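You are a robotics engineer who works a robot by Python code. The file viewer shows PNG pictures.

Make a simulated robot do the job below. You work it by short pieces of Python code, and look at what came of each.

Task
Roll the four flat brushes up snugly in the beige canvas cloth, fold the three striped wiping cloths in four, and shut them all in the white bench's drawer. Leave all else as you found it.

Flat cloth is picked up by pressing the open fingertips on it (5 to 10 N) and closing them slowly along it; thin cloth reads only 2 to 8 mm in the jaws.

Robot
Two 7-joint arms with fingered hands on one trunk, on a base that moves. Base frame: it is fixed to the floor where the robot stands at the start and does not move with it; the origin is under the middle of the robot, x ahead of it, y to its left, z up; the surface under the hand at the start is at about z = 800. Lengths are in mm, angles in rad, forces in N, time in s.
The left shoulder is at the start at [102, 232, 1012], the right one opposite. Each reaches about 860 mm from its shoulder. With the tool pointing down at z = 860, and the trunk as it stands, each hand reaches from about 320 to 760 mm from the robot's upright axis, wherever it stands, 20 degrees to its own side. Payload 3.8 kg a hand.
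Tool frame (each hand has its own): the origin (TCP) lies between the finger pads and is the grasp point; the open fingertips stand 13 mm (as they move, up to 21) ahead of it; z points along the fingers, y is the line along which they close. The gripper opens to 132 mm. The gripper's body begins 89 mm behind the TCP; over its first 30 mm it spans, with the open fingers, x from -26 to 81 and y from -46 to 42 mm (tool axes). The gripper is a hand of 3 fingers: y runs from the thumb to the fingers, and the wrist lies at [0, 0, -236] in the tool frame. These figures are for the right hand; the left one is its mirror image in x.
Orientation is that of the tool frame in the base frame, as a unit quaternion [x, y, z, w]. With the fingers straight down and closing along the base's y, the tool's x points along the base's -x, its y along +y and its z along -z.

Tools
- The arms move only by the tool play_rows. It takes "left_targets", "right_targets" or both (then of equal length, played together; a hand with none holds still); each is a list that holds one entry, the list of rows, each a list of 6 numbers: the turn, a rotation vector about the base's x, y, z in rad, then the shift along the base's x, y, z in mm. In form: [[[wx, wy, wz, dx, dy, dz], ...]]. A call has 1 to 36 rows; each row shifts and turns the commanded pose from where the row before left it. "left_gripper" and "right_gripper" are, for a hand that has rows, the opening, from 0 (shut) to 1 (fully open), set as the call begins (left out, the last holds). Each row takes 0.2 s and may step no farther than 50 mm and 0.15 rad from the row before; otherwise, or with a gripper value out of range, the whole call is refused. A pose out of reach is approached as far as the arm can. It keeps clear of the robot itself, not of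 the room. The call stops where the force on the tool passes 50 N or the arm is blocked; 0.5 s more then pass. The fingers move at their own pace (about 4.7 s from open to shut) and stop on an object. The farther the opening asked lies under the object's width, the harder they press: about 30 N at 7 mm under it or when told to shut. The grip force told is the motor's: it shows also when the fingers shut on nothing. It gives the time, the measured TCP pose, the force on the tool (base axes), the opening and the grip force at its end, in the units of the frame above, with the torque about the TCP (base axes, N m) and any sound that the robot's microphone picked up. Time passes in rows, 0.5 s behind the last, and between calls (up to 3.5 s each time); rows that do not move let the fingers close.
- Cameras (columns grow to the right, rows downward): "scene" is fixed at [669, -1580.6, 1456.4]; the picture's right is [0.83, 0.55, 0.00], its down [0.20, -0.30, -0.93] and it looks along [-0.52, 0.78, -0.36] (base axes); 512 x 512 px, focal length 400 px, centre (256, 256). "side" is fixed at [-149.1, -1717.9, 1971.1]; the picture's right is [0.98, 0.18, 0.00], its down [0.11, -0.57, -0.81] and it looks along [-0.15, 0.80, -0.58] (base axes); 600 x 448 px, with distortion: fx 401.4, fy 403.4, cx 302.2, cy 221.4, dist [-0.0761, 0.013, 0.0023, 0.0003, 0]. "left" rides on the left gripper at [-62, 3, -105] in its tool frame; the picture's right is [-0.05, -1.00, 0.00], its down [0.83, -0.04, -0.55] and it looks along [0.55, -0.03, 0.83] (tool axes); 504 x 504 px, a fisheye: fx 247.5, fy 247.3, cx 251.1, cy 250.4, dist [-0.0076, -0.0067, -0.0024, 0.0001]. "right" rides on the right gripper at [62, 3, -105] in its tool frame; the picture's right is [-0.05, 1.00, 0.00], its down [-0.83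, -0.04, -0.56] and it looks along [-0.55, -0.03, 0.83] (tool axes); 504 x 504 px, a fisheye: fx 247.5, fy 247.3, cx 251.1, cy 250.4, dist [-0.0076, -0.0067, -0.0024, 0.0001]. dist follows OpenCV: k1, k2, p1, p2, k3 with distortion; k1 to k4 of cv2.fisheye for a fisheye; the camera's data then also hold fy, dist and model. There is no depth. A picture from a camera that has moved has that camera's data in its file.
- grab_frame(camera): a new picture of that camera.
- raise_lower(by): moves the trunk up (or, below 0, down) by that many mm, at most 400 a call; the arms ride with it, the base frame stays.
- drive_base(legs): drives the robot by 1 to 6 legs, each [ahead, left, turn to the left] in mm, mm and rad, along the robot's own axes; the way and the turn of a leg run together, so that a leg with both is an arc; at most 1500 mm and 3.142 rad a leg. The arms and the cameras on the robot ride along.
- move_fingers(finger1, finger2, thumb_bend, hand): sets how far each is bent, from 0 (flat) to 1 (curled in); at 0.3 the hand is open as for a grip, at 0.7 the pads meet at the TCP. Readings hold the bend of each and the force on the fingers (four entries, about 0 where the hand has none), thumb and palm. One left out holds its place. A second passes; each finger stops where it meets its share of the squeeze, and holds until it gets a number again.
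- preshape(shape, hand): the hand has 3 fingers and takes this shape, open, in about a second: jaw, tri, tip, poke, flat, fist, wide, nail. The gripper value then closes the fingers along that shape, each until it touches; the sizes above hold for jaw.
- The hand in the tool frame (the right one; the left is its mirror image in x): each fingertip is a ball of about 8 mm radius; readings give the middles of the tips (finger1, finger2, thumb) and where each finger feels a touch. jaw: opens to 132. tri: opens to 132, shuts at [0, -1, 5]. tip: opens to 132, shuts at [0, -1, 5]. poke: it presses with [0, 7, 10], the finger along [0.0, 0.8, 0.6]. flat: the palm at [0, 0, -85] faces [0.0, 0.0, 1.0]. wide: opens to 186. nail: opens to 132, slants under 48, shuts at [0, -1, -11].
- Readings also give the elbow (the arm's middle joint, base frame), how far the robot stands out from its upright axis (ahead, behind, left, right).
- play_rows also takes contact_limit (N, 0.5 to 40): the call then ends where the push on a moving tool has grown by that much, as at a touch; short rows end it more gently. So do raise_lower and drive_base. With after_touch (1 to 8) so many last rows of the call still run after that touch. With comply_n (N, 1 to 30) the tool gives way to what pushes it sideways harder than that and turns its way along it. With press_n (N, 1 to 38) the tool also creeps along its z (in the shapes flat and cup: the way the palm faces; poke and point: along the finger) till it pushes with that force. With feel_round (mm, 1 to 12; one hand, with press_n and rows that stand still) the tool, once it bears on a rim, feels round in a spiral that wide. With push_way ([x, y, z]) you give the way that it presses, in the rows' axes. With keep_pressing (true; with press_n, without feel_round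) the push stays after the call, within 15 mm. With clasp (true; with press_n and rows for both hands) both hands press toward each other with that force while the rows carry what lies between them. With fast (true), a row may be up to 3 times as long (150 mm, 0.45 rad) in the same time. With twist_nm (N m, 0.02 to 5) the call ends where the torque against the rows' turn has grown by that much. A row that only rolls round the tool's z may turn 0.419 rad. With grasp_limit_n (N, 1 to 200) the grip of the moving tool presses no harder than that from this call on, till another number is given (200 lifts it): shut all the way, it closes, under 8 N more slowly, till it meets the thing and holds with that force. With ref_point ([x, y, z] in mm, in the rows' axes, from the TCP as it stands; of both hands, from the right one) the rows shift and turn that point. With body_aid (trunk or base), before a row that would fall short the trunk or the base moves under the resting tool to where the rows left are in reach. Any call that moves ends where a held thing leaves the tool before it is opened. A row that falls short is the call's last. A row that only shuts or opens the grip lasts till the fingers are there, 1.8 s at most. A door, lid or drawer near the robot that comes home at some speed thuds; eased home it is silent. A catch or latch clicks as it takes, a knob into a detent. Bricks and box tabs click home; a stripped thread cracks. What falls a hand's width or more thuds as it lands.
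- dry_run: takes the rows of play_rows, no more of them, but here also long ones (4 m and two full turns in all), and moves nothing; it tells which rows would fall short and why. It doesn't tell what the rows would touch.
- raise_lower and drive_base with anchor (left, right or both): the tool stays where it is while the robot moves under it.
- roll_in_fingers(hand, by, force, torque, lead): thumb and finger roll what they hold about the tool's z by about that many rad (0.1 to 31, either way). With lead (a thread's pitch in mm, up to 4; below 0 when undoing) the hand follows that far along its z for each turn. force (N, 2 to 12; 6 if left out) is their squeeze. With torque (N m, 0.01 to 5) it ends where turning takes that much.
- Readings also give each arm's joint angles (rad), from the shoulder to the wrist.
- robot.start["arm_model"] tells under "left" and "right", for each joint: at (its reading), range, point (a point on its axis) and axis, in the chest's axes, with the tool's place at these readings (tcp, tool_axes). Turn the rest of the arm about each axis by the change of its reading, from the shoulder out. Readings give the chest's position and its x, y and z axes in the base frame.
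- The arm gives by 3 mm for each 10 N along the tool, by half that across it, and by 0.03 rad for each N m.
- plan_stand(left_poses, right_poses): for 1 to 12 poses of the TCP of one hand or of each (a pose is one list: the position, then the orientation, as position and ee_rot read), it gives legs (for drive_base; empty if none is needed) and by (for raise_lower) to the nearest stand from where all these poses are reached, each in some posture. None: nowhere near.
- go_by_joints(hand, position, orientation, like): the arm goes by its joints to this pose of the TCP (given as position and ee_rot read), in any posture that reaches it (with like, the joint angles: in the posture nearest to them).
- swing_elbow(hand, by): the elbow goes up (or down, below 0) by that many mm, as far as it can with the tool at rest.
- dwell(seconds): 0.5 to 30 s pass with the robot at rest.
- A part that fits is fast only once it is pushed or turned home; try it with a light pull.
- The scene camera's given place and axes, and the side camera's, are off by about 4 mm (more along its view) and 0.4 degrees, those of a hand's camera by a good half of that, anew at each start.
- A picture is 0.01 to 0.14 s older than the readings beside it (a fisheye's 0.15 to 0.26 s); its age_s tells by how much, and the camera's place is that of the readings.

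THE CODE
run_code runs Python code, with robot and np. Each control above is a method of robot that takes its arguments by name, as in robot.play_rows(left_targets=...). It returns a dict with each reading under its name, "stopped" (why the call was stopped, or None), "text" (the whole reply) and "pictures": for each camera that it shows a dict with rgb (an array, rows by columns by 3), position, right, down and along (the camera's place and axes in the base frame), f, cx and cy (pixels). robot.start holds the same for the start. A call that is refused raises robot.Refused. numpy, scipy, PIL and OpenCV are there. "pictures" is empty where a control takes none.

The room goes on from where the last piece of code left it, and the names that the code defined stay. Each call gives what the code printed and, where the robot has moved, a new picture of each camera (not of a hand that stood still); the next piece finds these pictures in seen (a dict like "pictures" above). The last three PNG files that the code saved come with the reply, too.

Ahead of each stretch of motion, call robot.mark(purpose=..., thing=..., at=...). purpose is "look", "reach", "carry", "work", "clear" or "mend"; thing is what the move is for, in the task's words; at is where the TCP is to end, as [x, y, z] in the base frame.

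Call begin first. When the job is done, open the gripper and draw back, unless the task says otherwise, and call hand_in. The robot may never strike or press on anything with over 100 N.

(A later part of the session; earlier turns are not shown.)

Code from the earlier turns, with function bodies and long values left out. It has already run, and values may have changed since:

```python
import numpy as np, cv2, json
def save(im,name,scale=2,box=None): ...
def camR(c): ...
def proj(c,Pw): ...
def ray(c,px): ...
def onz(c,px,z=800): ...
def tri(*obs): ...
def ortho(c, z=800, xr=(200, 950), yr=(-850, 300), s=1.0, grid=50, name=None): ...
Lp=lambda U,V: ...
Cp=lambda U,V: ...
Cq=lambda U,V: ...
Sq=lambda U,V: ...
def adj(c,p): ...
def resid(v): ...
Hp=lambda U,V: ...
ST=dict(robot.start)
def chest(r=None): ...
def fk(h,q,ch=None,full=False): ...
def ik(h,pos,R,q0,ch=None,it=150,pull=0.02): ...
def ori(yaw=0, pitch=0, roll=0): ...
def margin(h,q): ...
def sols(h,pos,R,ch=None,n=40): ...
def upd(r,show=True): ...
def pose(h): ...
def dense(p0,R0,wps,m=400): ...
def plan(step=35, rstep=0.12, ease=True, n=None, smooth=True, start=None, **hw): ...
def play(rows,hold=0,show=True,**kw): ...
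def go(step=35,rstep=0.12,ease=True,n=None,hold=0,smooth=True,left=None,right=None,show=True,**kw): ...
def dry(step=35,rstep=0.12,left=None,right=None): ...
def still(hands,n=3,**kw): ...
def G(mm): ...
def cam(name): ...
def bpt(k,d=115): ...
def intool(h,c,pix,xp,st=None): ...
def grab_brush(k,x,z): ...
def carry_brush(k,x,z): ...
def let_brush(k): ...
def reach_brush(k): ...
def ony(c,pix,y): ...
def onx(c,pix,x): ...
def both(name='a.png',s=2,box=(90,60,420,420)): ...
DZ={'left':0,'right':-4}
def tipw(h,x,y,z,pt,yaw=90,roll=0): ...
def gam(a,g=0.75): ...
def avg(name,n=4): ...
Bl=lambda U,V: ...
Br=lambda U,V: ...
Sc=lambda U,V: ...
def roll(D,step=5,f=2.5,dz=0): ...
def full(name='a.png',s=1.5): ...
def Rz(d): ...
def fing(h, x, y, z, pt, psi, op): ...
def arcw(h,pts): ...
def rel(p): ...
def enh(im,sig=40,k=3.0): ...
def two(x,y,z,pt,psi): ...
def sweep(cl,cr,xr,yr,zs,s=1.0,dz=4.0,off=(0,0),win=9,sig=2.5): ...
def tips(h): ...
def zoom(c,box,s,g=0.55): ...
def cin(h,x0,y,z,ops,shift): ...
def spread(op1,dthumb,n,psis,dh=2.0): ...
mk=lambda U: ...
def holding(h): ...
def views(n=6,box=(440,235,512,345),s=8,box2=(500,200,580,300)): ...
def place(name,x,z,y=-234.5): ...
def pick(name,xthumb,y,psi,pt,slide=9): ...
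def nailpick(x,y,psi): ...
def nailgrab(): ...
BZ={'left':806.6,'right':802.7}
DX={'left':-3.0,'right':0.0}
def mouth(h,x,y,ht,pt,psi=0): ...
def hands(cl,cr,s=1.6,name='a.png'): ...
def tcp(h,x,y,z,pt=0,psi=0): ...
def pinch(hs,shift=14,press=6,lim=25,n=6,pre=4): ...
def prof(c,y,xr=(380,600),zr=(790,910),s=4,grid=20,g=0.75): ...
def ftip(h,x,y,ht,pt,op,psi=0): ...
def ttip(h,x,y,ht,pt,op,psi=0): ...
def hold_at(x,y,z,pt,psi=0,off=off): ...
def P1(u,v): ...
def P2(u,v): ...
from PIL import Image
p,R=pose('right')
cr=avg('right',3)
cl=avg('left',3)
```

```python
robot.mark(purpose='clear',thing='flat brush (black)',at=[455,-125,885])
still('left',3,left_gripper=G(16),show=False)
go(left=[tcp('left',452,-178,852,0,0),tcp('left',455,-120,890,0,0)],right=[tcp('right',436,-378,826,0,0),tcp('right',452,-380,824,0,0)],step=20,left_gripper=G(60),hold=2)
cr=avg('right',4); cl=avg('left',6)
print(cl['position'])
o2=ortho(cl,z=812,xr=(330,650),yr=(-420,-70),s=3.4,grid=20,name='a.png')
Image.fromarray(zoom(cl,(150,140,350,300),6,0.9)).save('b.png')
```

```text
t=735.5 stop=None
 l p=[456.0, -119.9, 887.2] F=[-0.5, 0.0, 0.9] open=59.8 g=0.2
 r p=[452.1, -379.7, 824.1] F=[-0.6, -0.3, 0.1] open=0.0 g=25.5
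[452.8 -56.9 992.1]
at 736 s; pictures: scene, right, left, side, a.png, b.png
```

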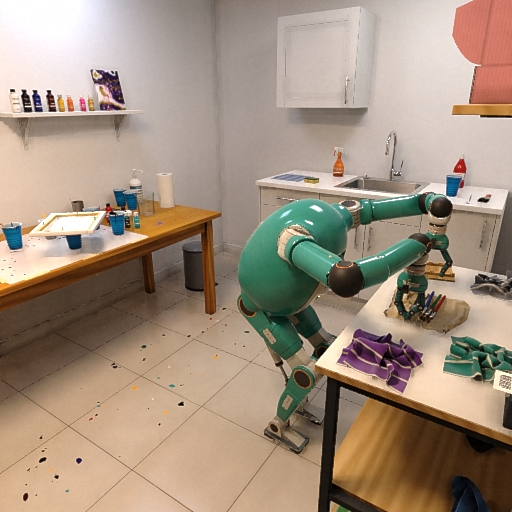

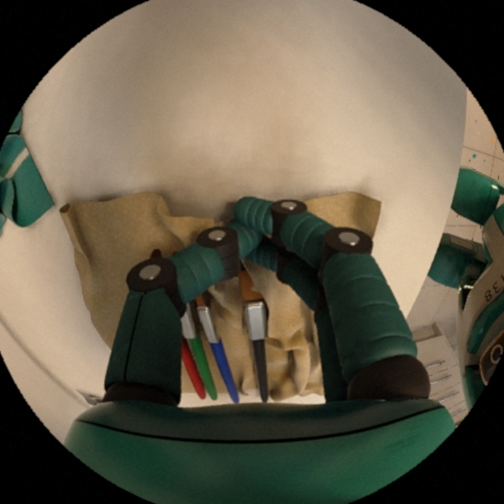

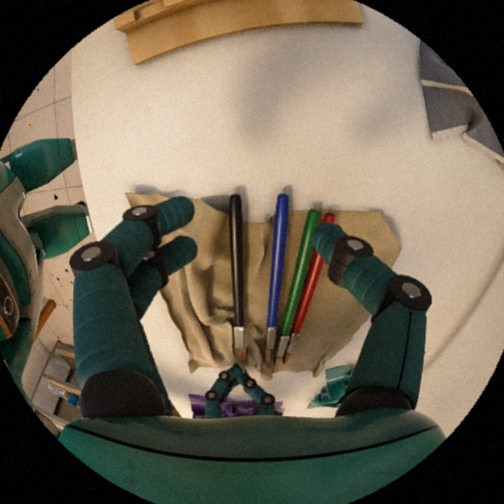

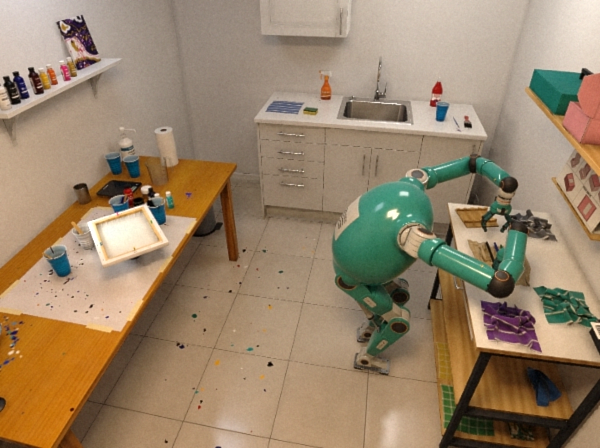

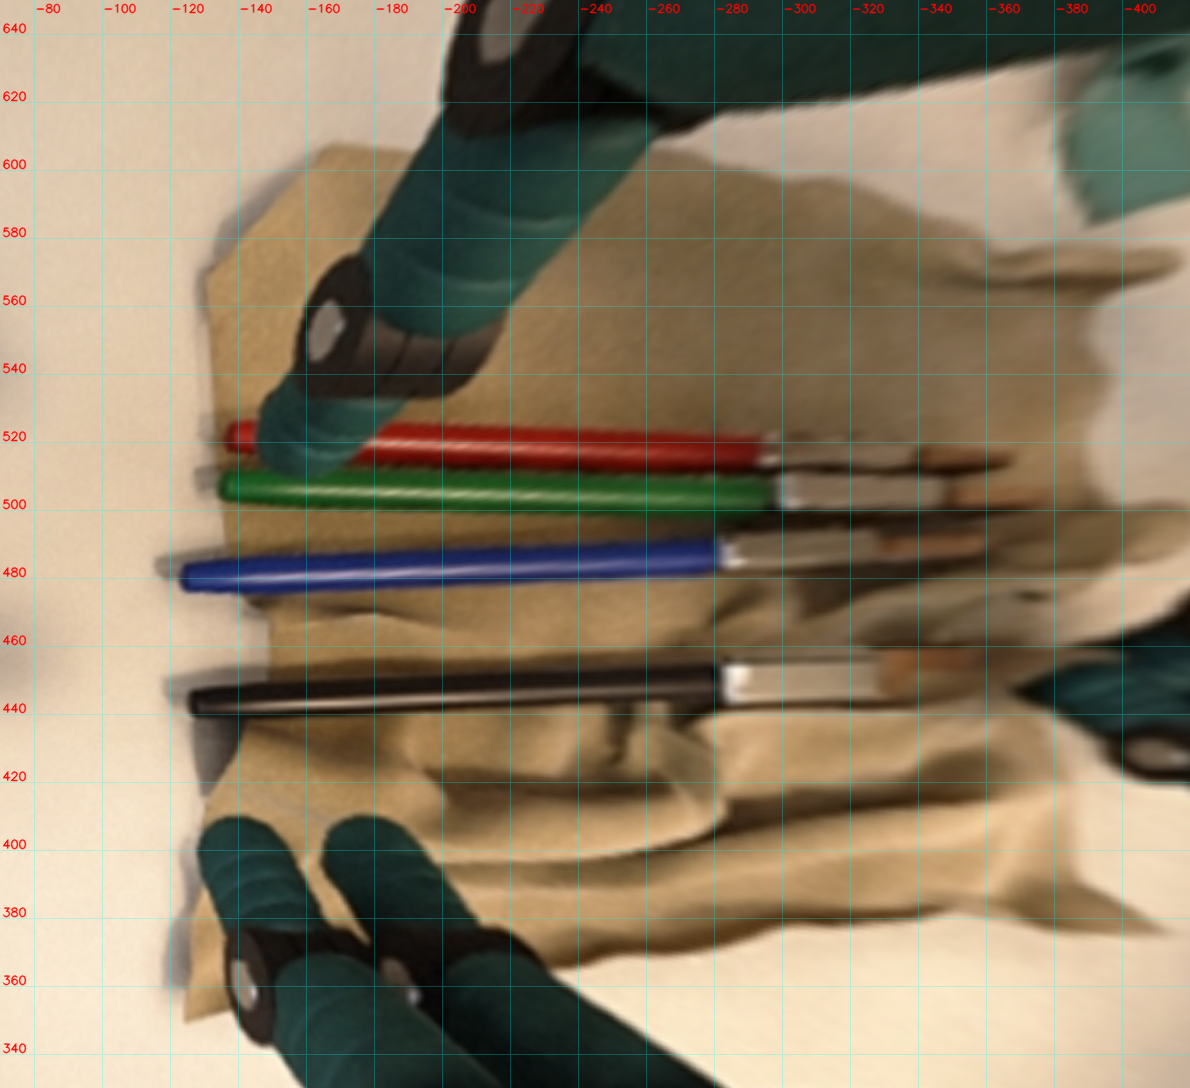

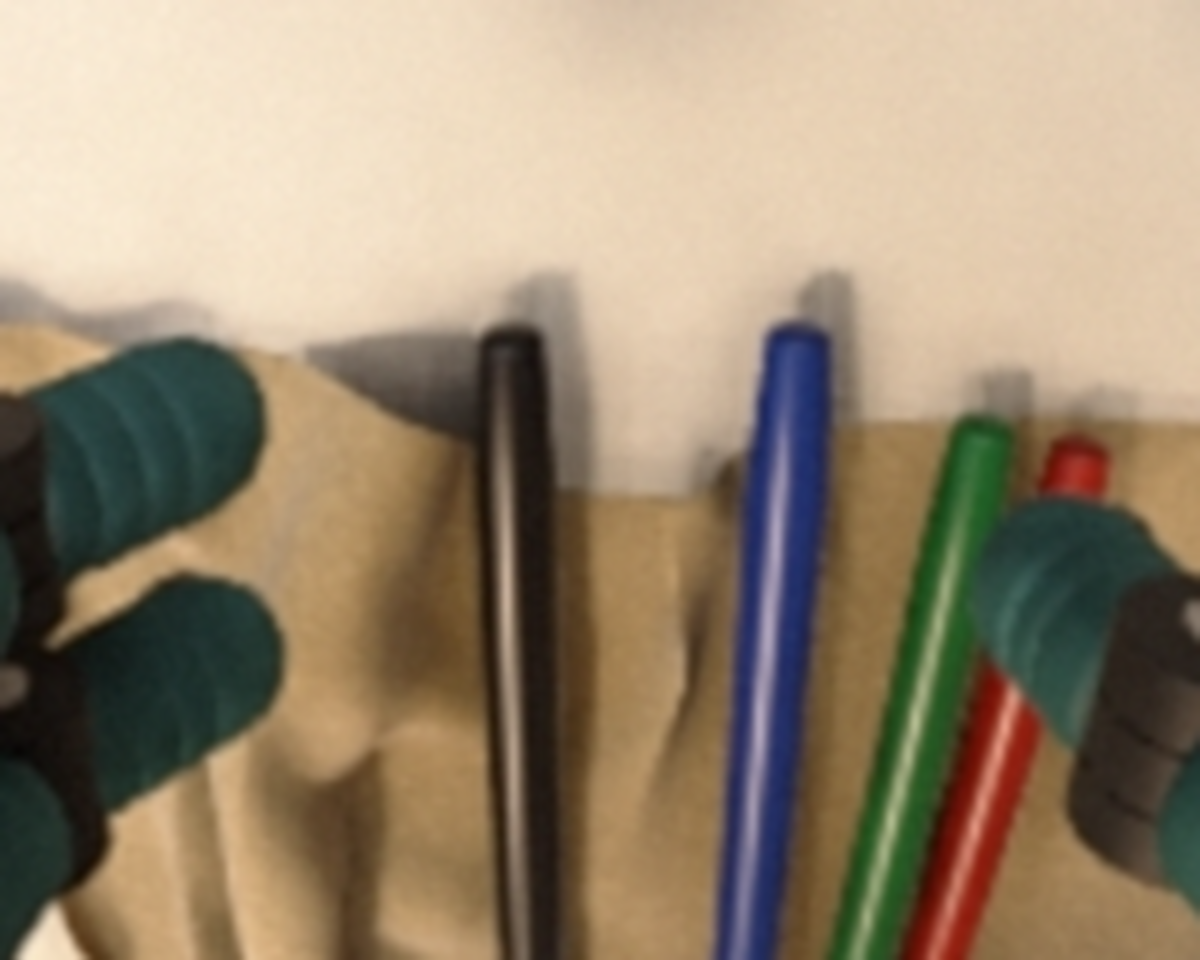

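```python
import inspect
print(pose('left'),pose('right'))
```

```text
(array([ 456. , -119.9,  887.2]), array([[ 3.00089126e-06, -9.99990997e-01, -4.24326025e-03],
       [-9.99999000e-01,  3.00089126e-06, -1.41442008e-03],
       [ 1.41442008e-03,  4.24326025e-03, -9.99989997e-01]])) (array([ 452.1, -379.7,  824.1]), array([[-1.60045773e-05, -9.99983995e-01, -5.65761808e-03],
       [-9.99983995e-01, -1.60045773e-05,  5.65761808e-03],
       [-5.65761808e-03,  5.65761808e-03, -9.99967991e-01]]))
at 736 s; pictures: none, as the robot has not moved
```

```python
cl=avg('left',4); cr=avg('right',4)
hands(cl,cr)
sc,sd=views()
ol=ortho(cl,808,(320,660),(-440,-60),s=2.4,grid=20)
orr=ortho(cr,804,(320,660),(-440,-60),s=2.4,grid=20)
Image.fromarray(np.hstack([ol,orr])).save('c.png')
```

```text
at 736 s; pictures: a.png, b.png, c.png
```

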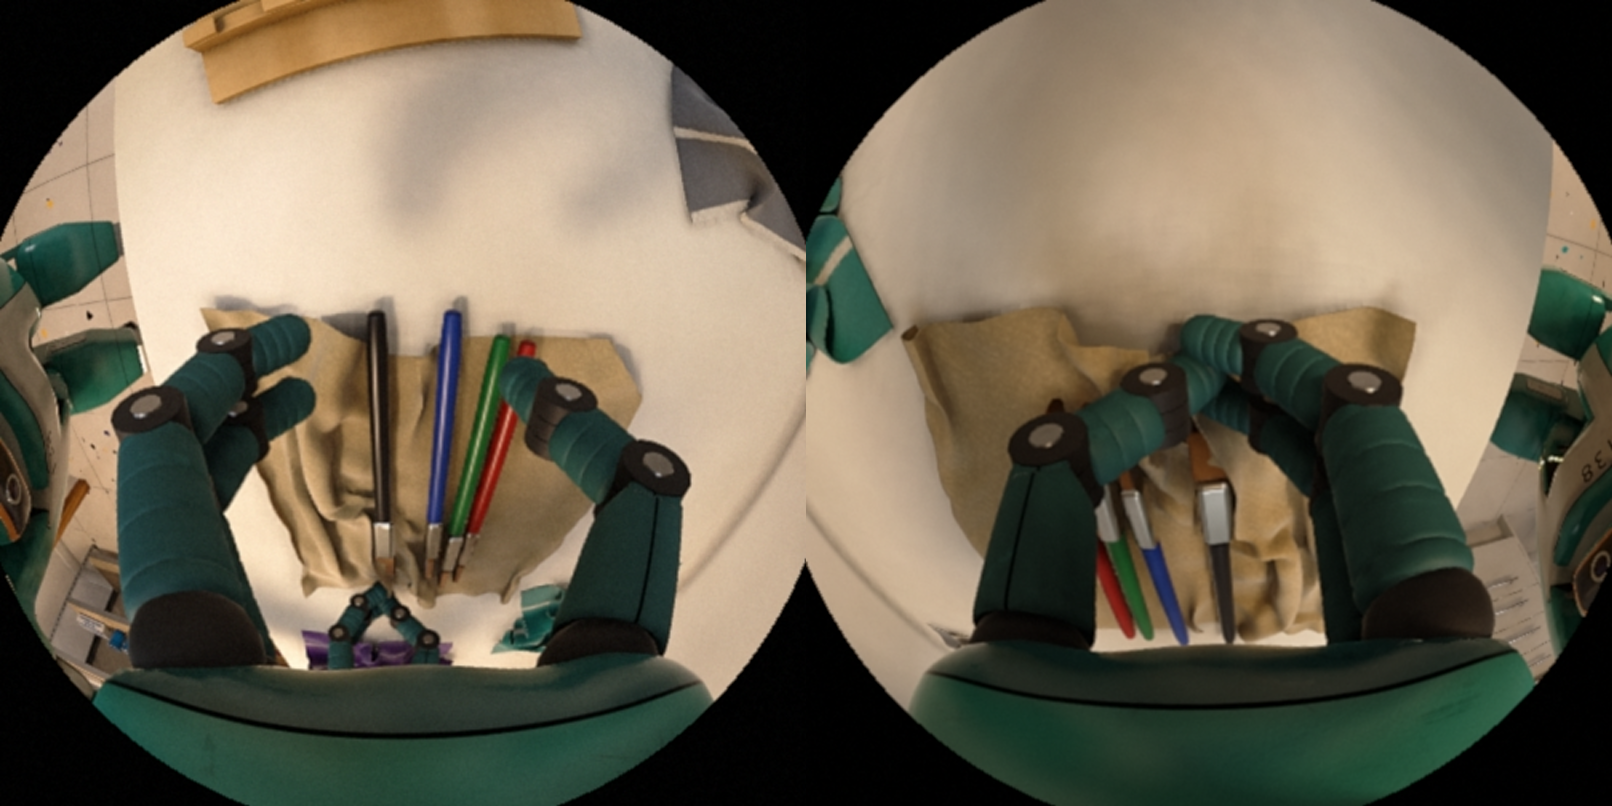

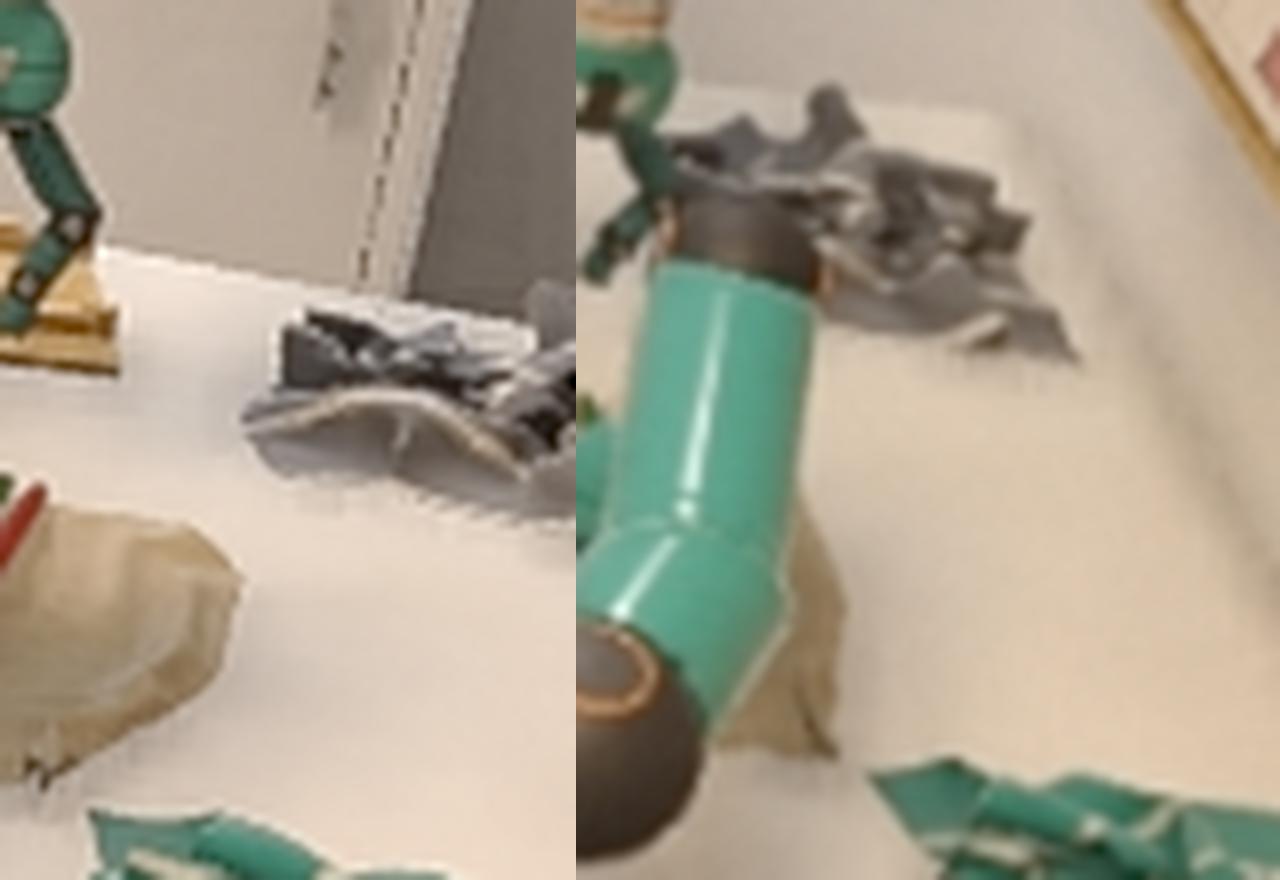

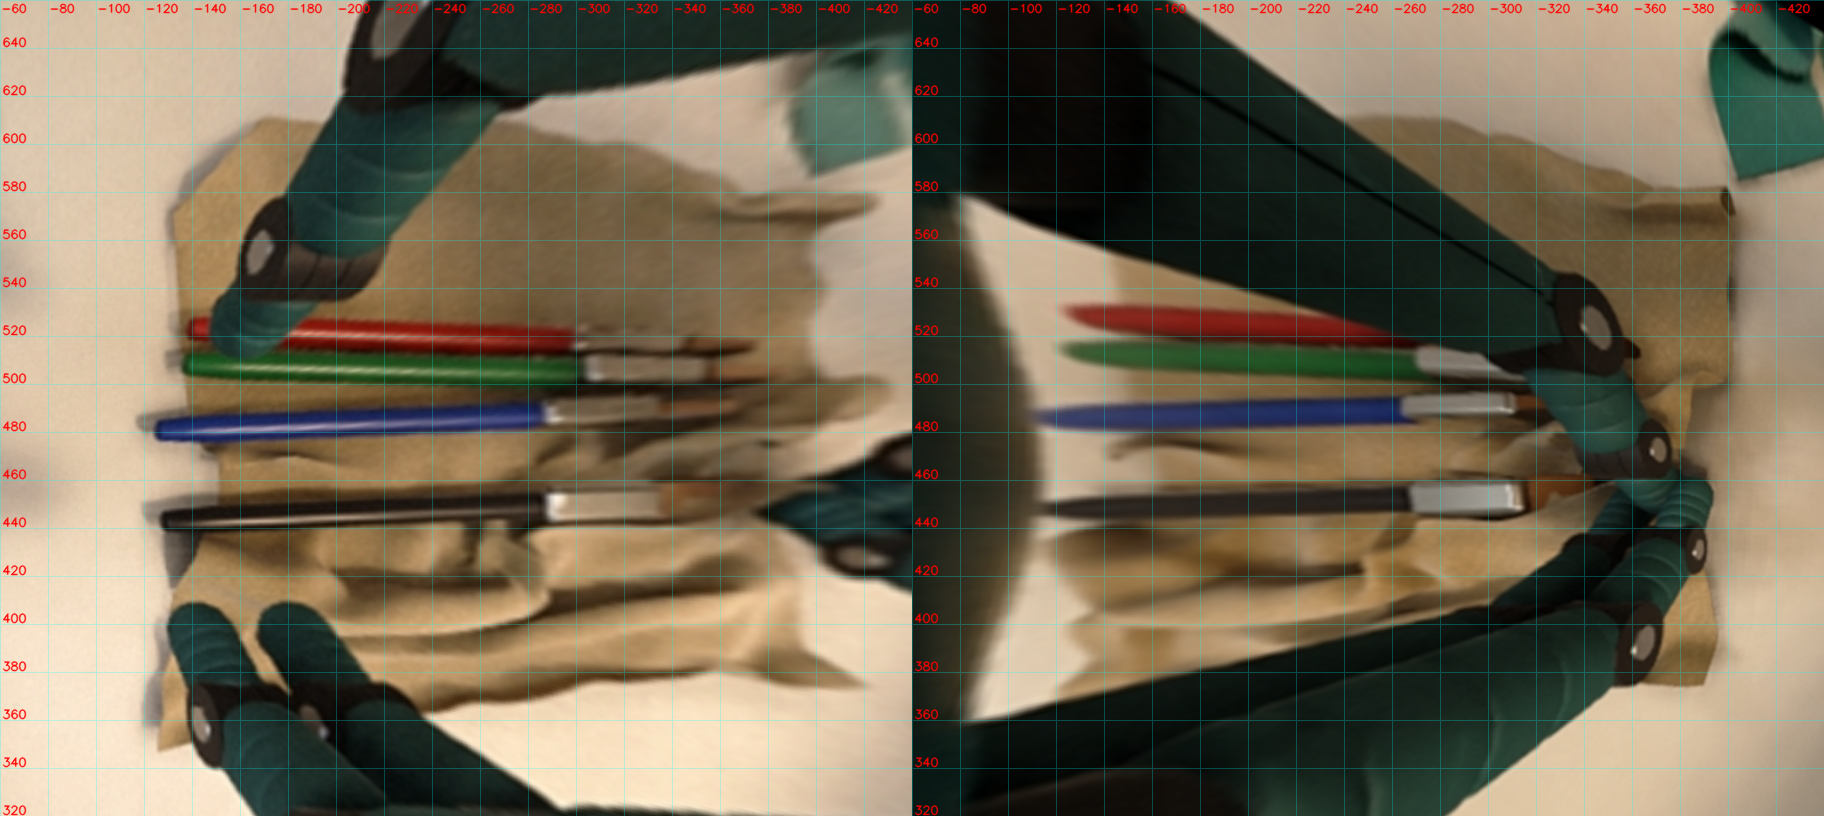

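```python
print(ST['left_joints'] if 'left_joints' in ST else [k for k in ST if 'left' in k])
am=robot.start['arm_model']
print([ (j['range']) for j in am['left']['joints']] if 'joints' in am['left'] else am['left'].keys())
print(DX,BZ,DZ)
for psi in (-90,90):
    dry(left=[tcp('left',462,-135,850,0,psi),tcp('left',462,-135,822,0,psi)])
```

```text
['left_position', 'left_ee_rot', 'left_force', 'left_wrist_torque', 'left_opening', 'left_grasp_force', 'left_shape', 'left_bend', 'left_finger forces', 'left_fingertips', 'left_joint angles', 'left_elbow', 'trunk travel left (down, up)', "left joints allow a turn about the tool's z of", 'left_mean force', 'left_touch', 'stopped in row 5 (left hand)', 'stopped in row 3 (left hand)', 'left_still pressing with', 'stopped in row 6 (left hand)']
dict_keys(['at', 'range', 'point', 'axis', 'slides', 'tcp', 'tool_axes'])
{'left': -3.0, 'right': 0.0} {'left': 806.6, 'right': 802.7} {'left': 0, 'right': -4}
16 rows: every row is in reach
left fingertips at the last pose, as now bent (base frame): [[474.0, -97.0, 817.0], [450.0, -97.0, 817.0], [462.0, -174.0, 818.0]]
16 rows: every row is in reach
left fingertips at the last pose, as now bent (base frame): [[450.0, -173.0, 817.0], [474.0, -173.0, 817.0], [462.0, -96.0, 818.0]]
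at 736 s; pictures: scene, side
```

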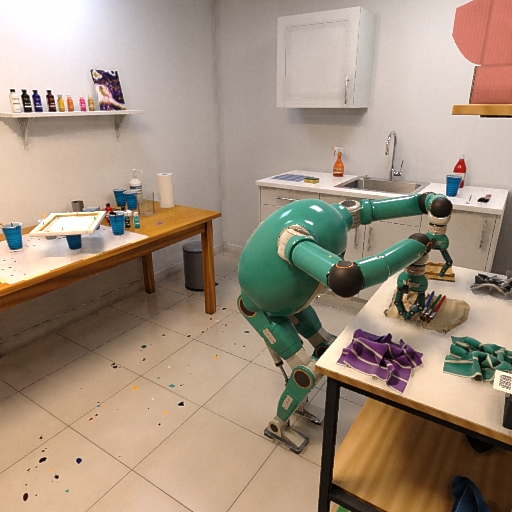

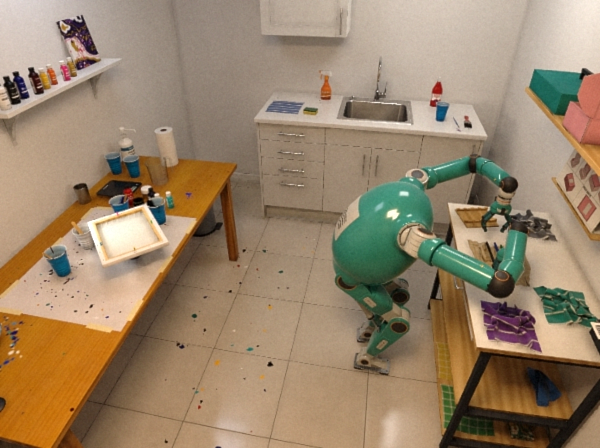

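```python
robot.mark(purpose='reach',thing='canvas cloth',at=[463,-147,824])
go(left=[tcp('left',461,-138,866,-2,-55),ttip('left',466.5,-185,24,-3,60,-90),ttip('left',466.5,-185,12,-3,60,-90)],rstep=0.14)
print(tips('left').round(1),ST['left_finger forces'])
cl=avg('left',3); cr=avg('right',3); hands(cl,cr)
```

```text
t=738.7 stop=None
 l p=[463.0, -147.0, 824.3] F=[-0.5, 0.1, 1.3] open=59.8 g=0.2
 r p=[451.9, -379.5, 824.2] F=[-0.6, -0.3, -0.1] open=0.0 g=25.7
[[ 475.  -109.   820.4]
 [ 451.  -109.2  820.5]
 [ 462.8 -185.8  818.2]] [0.1, 0.0, 0.0, 0.0, 0.0, 0.0]
at 739 s; pictures: scene, left, side, a.png
```

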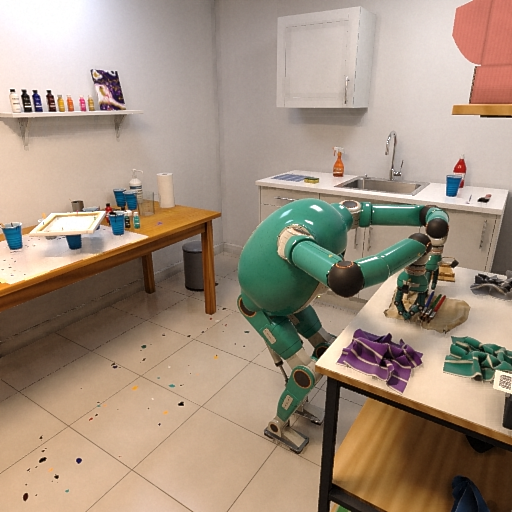

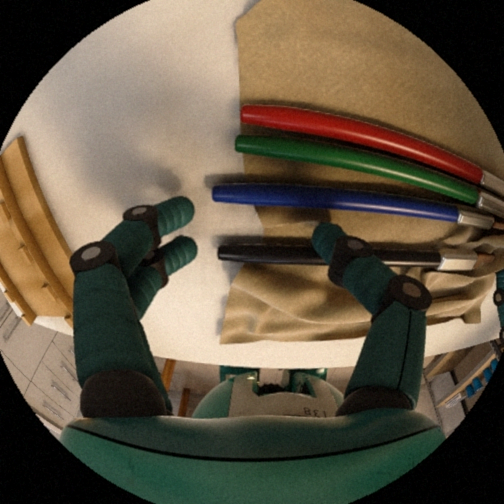

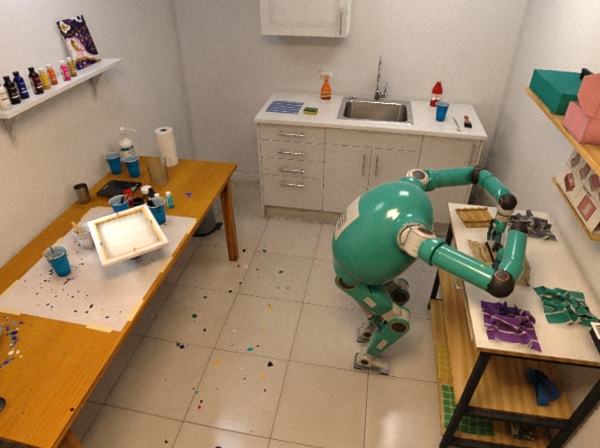

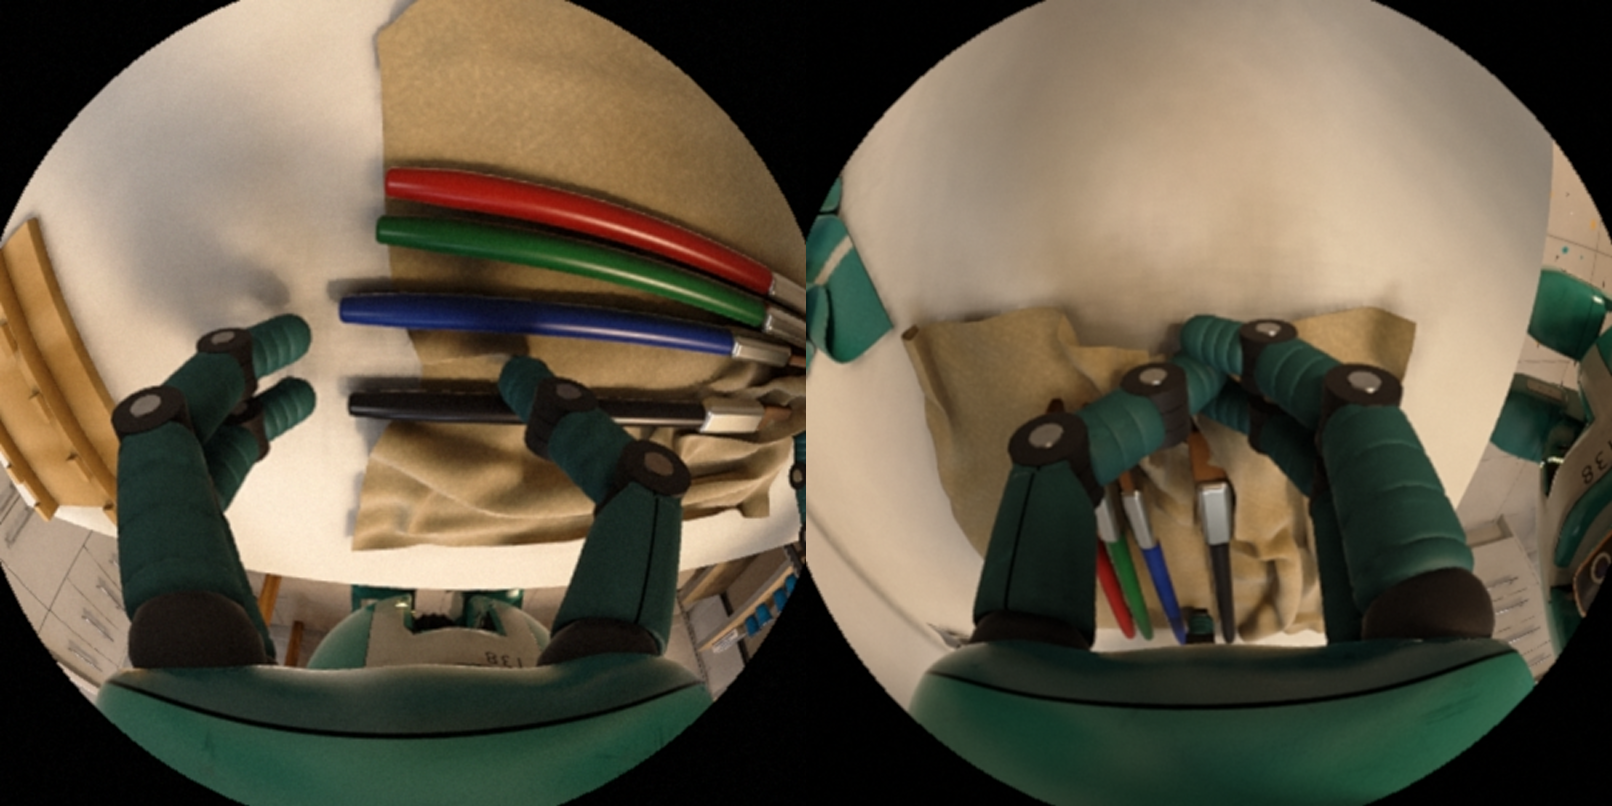

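```python
robot.mark(purpose='work',thing='canvas cloth',at=[463,-142,821])
p,R=pose('left')
go(left=[(p+[0,0,-2.5],R)],n=1,ease=False,hold=2,press_n=4,show=False)
T=tips('left'); print(T.round(1),ST['left_finger forces'],ST['left_force'])
ht=T[2,2]-BZ['left']
W=[ttip('left',466.5,-185.8+26*k,ht,-3-2*k,60-40*k,-90) for k in (1/3,2/3,1)]
go(left=W,n=8,ease=False,press_n=4,push_way=[0,0,-1],left_gripper=G(20))
print(tips('left').round(1),ST['left_finger forces'],holding('right'))
cl=avg('left',3); cr=avg('right',3); hands(cl,cr)
```

```text
[[ 474.9 -108.9  817.7]
 [ 450.9 -109.2  817.8]
 [ 462.9 -185.7  815.5]] [0.1, 0.0, 0.0, 0.0, 0.0, 0.1] [-0.7, 0.3, 1.8]
t=741.6 stop=None
 l p=[463.8, -141.5, 821.3] F=[0.3, 0.4, 4.1] open=18.4 g=0.0
 r p=[451.8, -379.5, 824.2] F=[-0.6, -0.3, 0.0] open=0.0 g=25.5
[[ 476.  -123.   816.5]
 [ 452.3 -122.8  817.9]
 [ 463.7 -157.9  816.5]] [0.0, 0.0, 0.0, 0.0, 0.7, 0.0] 3.9
at 742 s; pictures: scene, left, side, a.png
```

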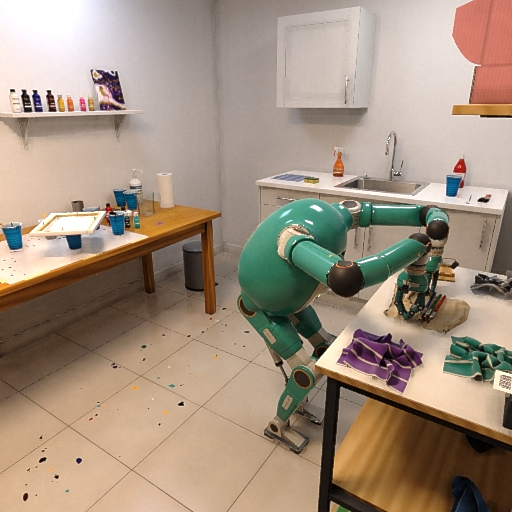

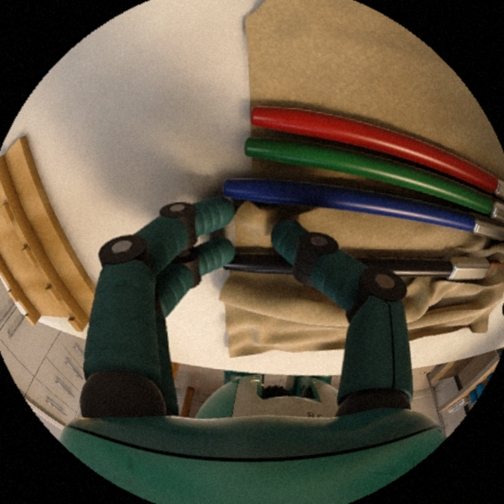

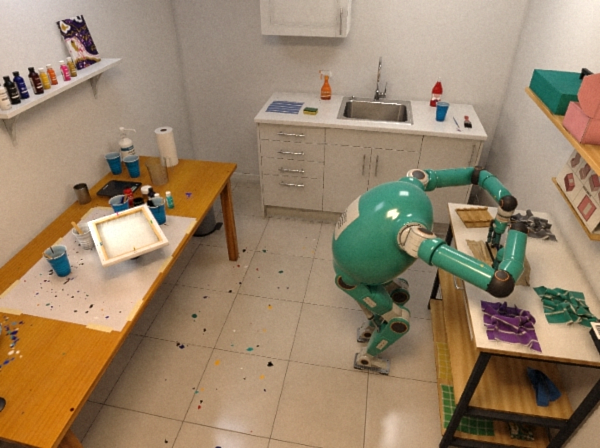

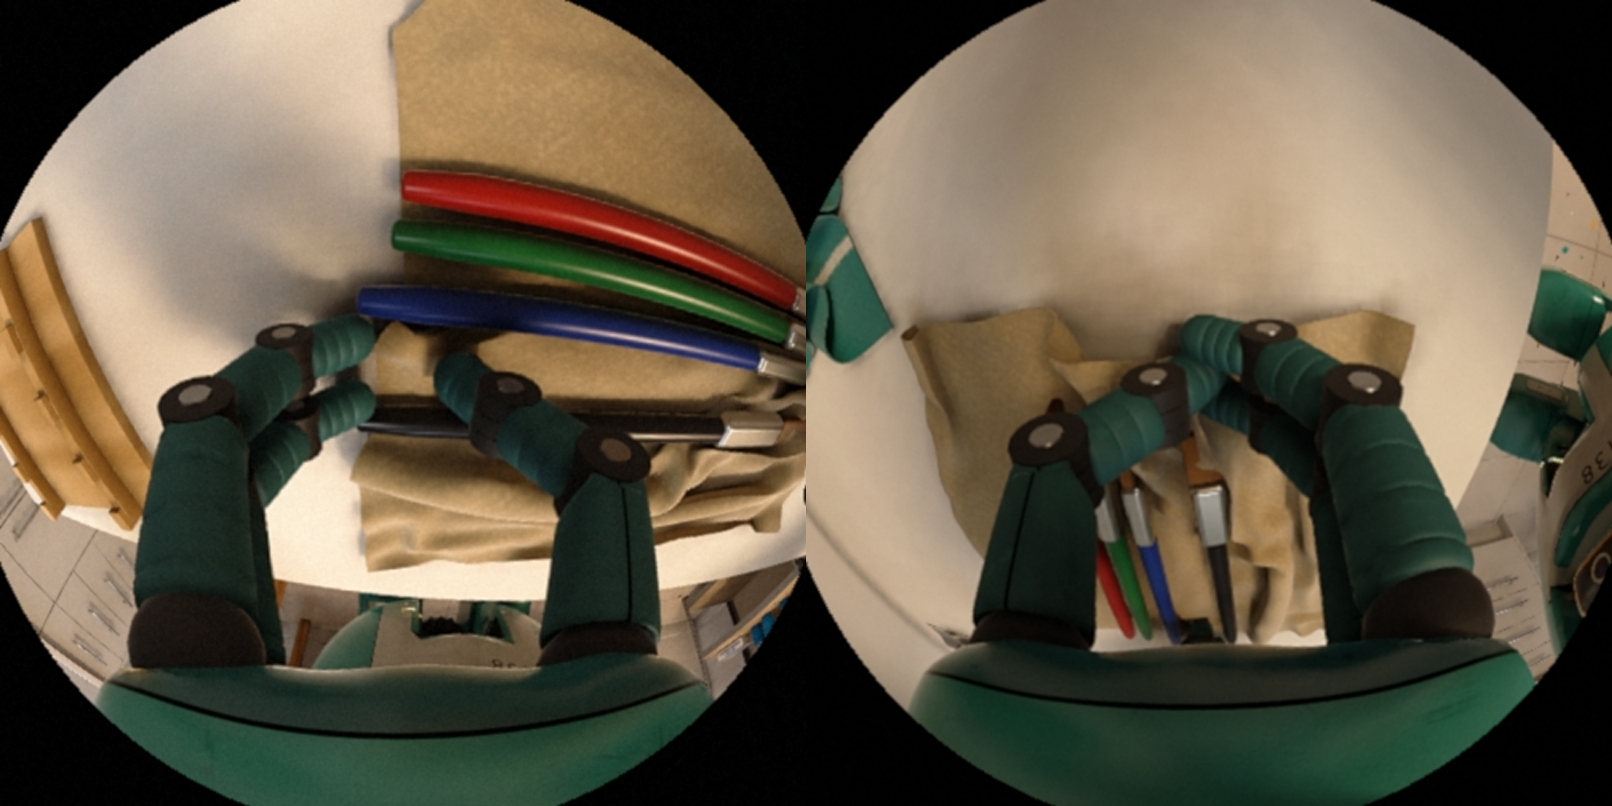

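```python
def tipo(h,which,x,y,ht,R,op):
    off={'t':np.array([0,-(op/2+8.5),4.2]),'f':np.array([0,op/2+8.3,5]),'m':np.array([0,0,5.])}[which]
    return (np.array([x+DX[h],y,BZ[h]+ht])-R@off,R)
robot.mark(purpose='clear',thing='canvas cloth',at=[452,-380,860])
pl,Rl=pose('left'); pr,Rr=pose('right')
go(left=[(pl+[0,0,8],Rl)],right=[(pr+[0,-2,2],Rr)],n=4,ease=False,left_gripper=G(36),right_gripper=G(26),show=False)
robot.mark(purpose='reach',thing='canvas cloth',at=[580,-277,822])
pl,Rl=pose('left'); pr,Rr=pose('right')
RL=ori(90,-15,-16); RR=ori(90,0,16)
L=[(pl+[0,0,30],Rl),tcp('left',490,-200,868,-8,-35),tipo('left','t',543,-248,36,RL,70),tipo('left','t',541,-248,20,RL,70)]
Rt=[(pr+[0,-8,32],Rr),(np.array([520,-345,865.]),ori(90,0,8)),tipo('right','m',582,-282,36,RR,12),tipo('right','m',582,-279,22,RR,12)]
dry(left=L,right=Rt)
go(left=L[:1],right=Rt[:1],n=2,ease=False,show=False)
go(left=L[1:],right=Rt[1:],rstep=0.14,left_gripper=G(70),right_gripper=G(14))
print(tips('left').round(1),tips('right').round(1))
cl=avg('left',3); cr=avg('right',3); hands(cl,cr)
```

```text
17 rows: every row is in reach
left fingertips at the last pose, as now bent (base frame): [[470.0, -232.0, 839.0], [470.0, -255.0, 845.0], [523.0, -247.0, 831.0]]
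right fingertips at the last pose, as now bent (base frame): [[561.0, -291.0, 821.0], [561.0, -268.0, 827.0], [604.0, -280.0, 825.0]]
t=747.1 stop=None
 l p=[497.2, -243.8, 840.8] F=[-0.7, -0.2, 0.8] open=69.2 g=0.0
 r p=[581.2, -279.5, 828.7] F=[-0.5, -0.4, 0.1] open=15.1 g=0.1
[[ 455.1 -231.3  842.6]
 [ 454.6 -254.7  849.1]
 [ 538.6 -247.8  825.4]] [[ 567.  -290.3  820.6]
 [ 567.4 -266.8  827.1]
 [ 597.4 -278.4  825.2]]
at 747 s; pictures: scene, right, left, side, a.png
```

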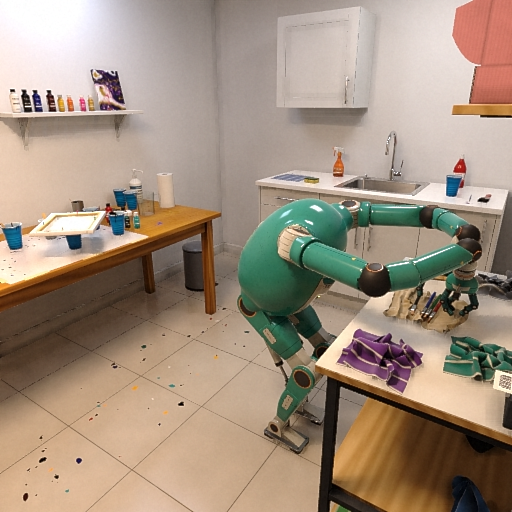

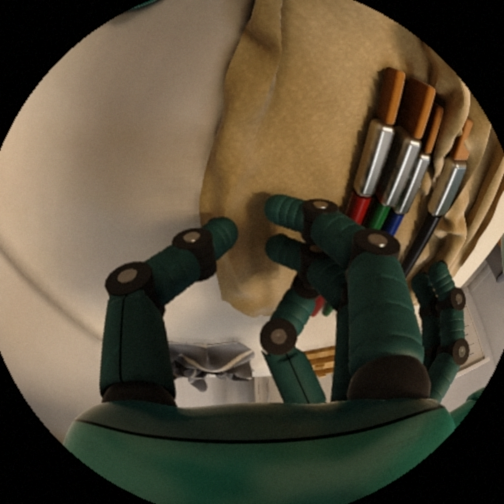

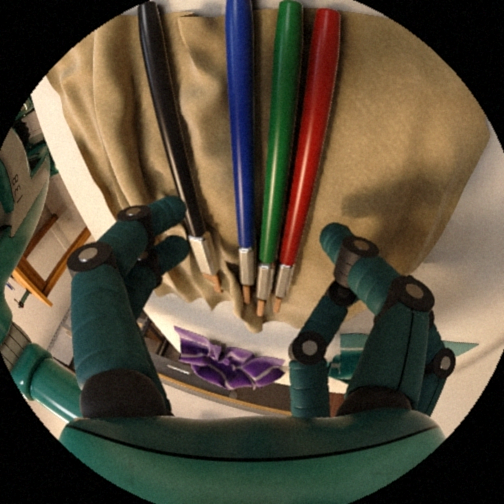

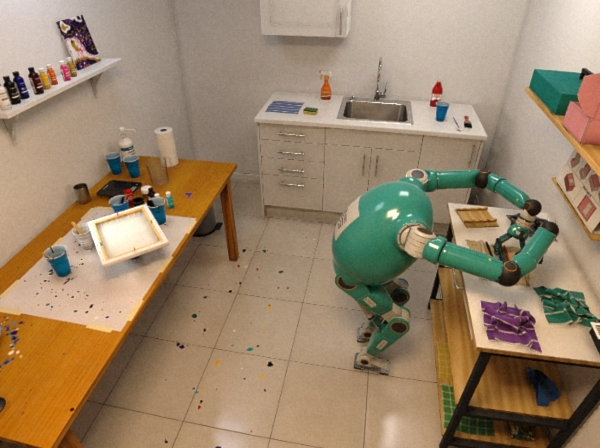

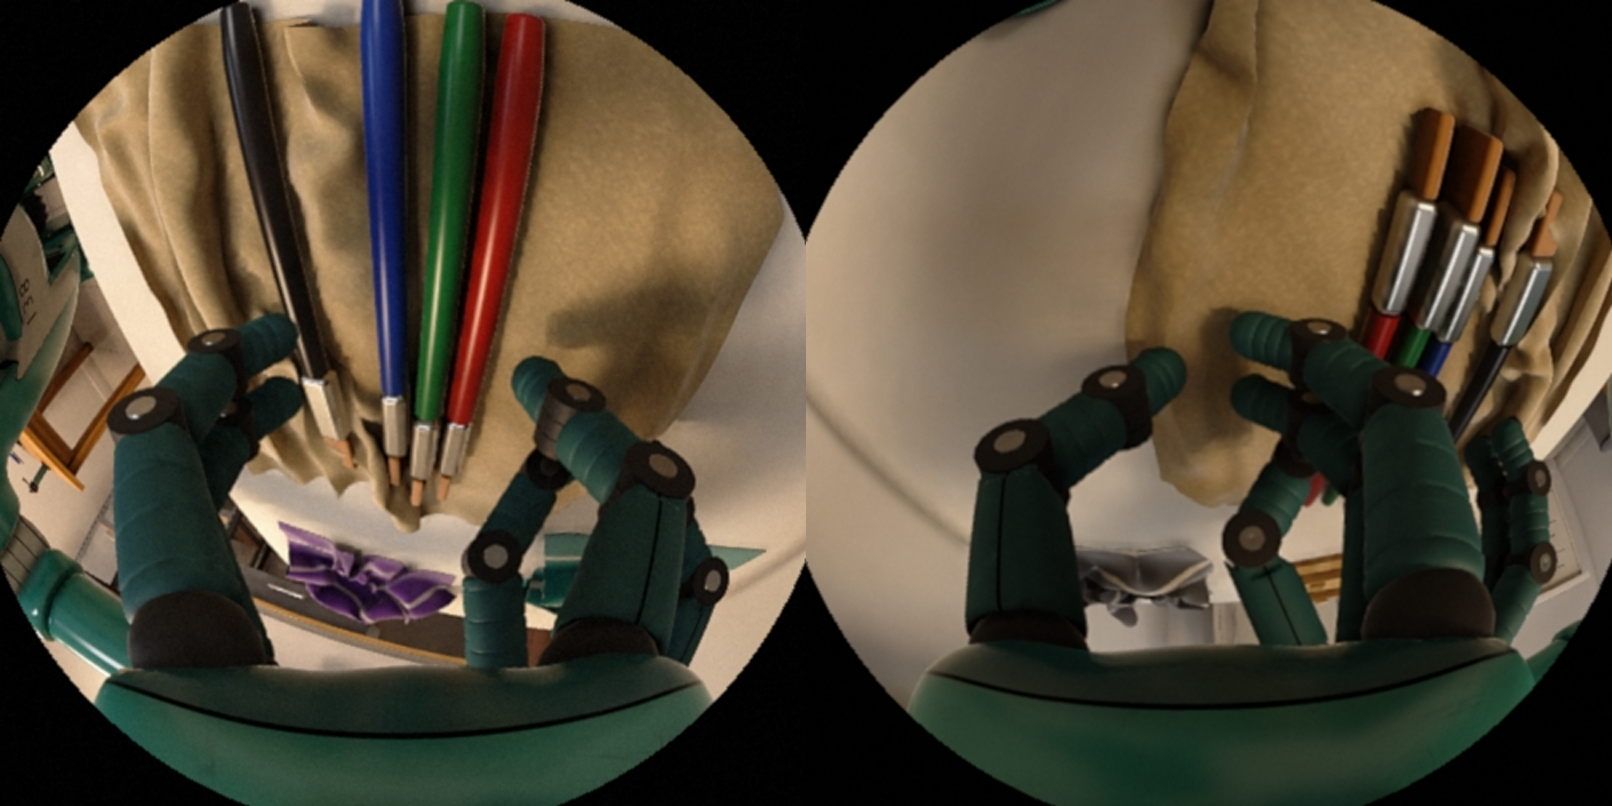

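```python
ol=ortho(cl,811,(340,640),(-420,-90),s=2.8,grid=20)
orr=ortho(cr,807,(340,640),(-420,-90),s=2.8,grid=20)
Image.fromarray(np.hstack([ol,orr])).save('c.png')
```

```text
at 747 s; pictures: c.png
```

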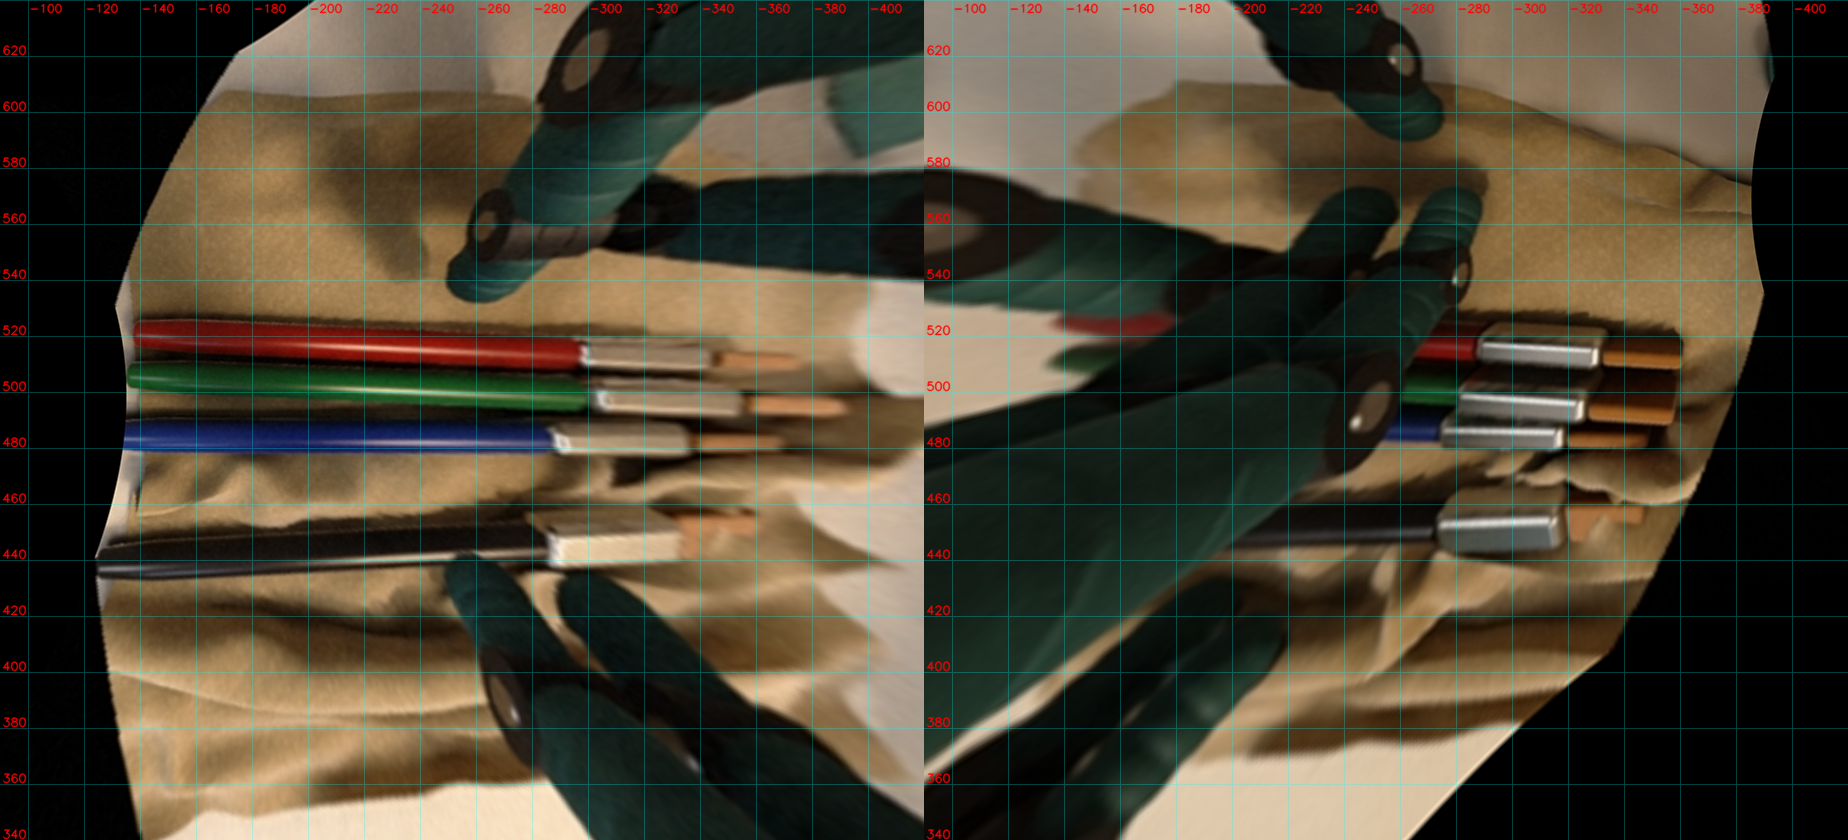

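```python
robot.mark(purpose='work',thing='canvas cloth',at=[618,-277,820])
RR=ori(90,0,13)
go(left=[tipo('left','t',533,-250,12.5,RL,70)],right=[tipo('right','m',584,-279,12.5,RR,14)],n=3,ease=False,show=False)
still('right',3,press_n=4,push_way=[0,0,-1],show=False)
print(tips('left').round(1),tips('right').round(1),ST['left_finger forces'],ST['right_finger forces'],ST['right_force'])
p,R=pose('right')
go(right=[(p+[36,3,0],R)],n=8,ease=False,press_n=4,push_way=[0,0,-1])
print(tips('left').round(1),ST['left_finger forces'],ST['right_finger forces'])
cl=avg('left',3); cr=avg('right',3); hands(cl,cr)
ol=ortho(cl,811,(360,660),(-420,-90),s=2.8,grid=20)
orr=ortho(cr,807,(360,660),(-420,-90),s=2.8,grid=20)
Image.fromarray(np.hstack([ol,orr])).save('c.png')
```

```text
[[ 446.7 -232.6  835.6]
 [ 446.  -255.9  842.2]
 [ 530.1 -249.8  818.8]] [[ 569.5 -291.6  810.5]
 [ 570.  -267.8  815.8]
 [ 599.9 -279.7  814.7]] [0.0, 0.0, 0.1, 0.1, 0.0, 0.1] [4.7, 0.0, 0.0, 0.0, 0.0, 0.1] [-1.2, -0.9, 4.9]
t=751.3 stop=None
 l p=[488.7, -245.3, 834.1] F=[-0.5, -0.1, 1.5] open=69.4 g=0.0
 r p=[619.4, -277.8, 818.5] F=[-2.6, -0.3, 3.9] open=15.1 g=0.1
[[ 446.7 -232.5  835.7]
 [ 446.  -255.8  842.3]
 [ 530.1 -249.7  818.9]] [0.0, 0.0, 0.1, 0.1, 0.2, 0.0] [3.7, 0.0, 0.0, 0.0, 0.0, 0.0]
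at 751 s; pictures: scene, right, left, side, a.png, c.png
```

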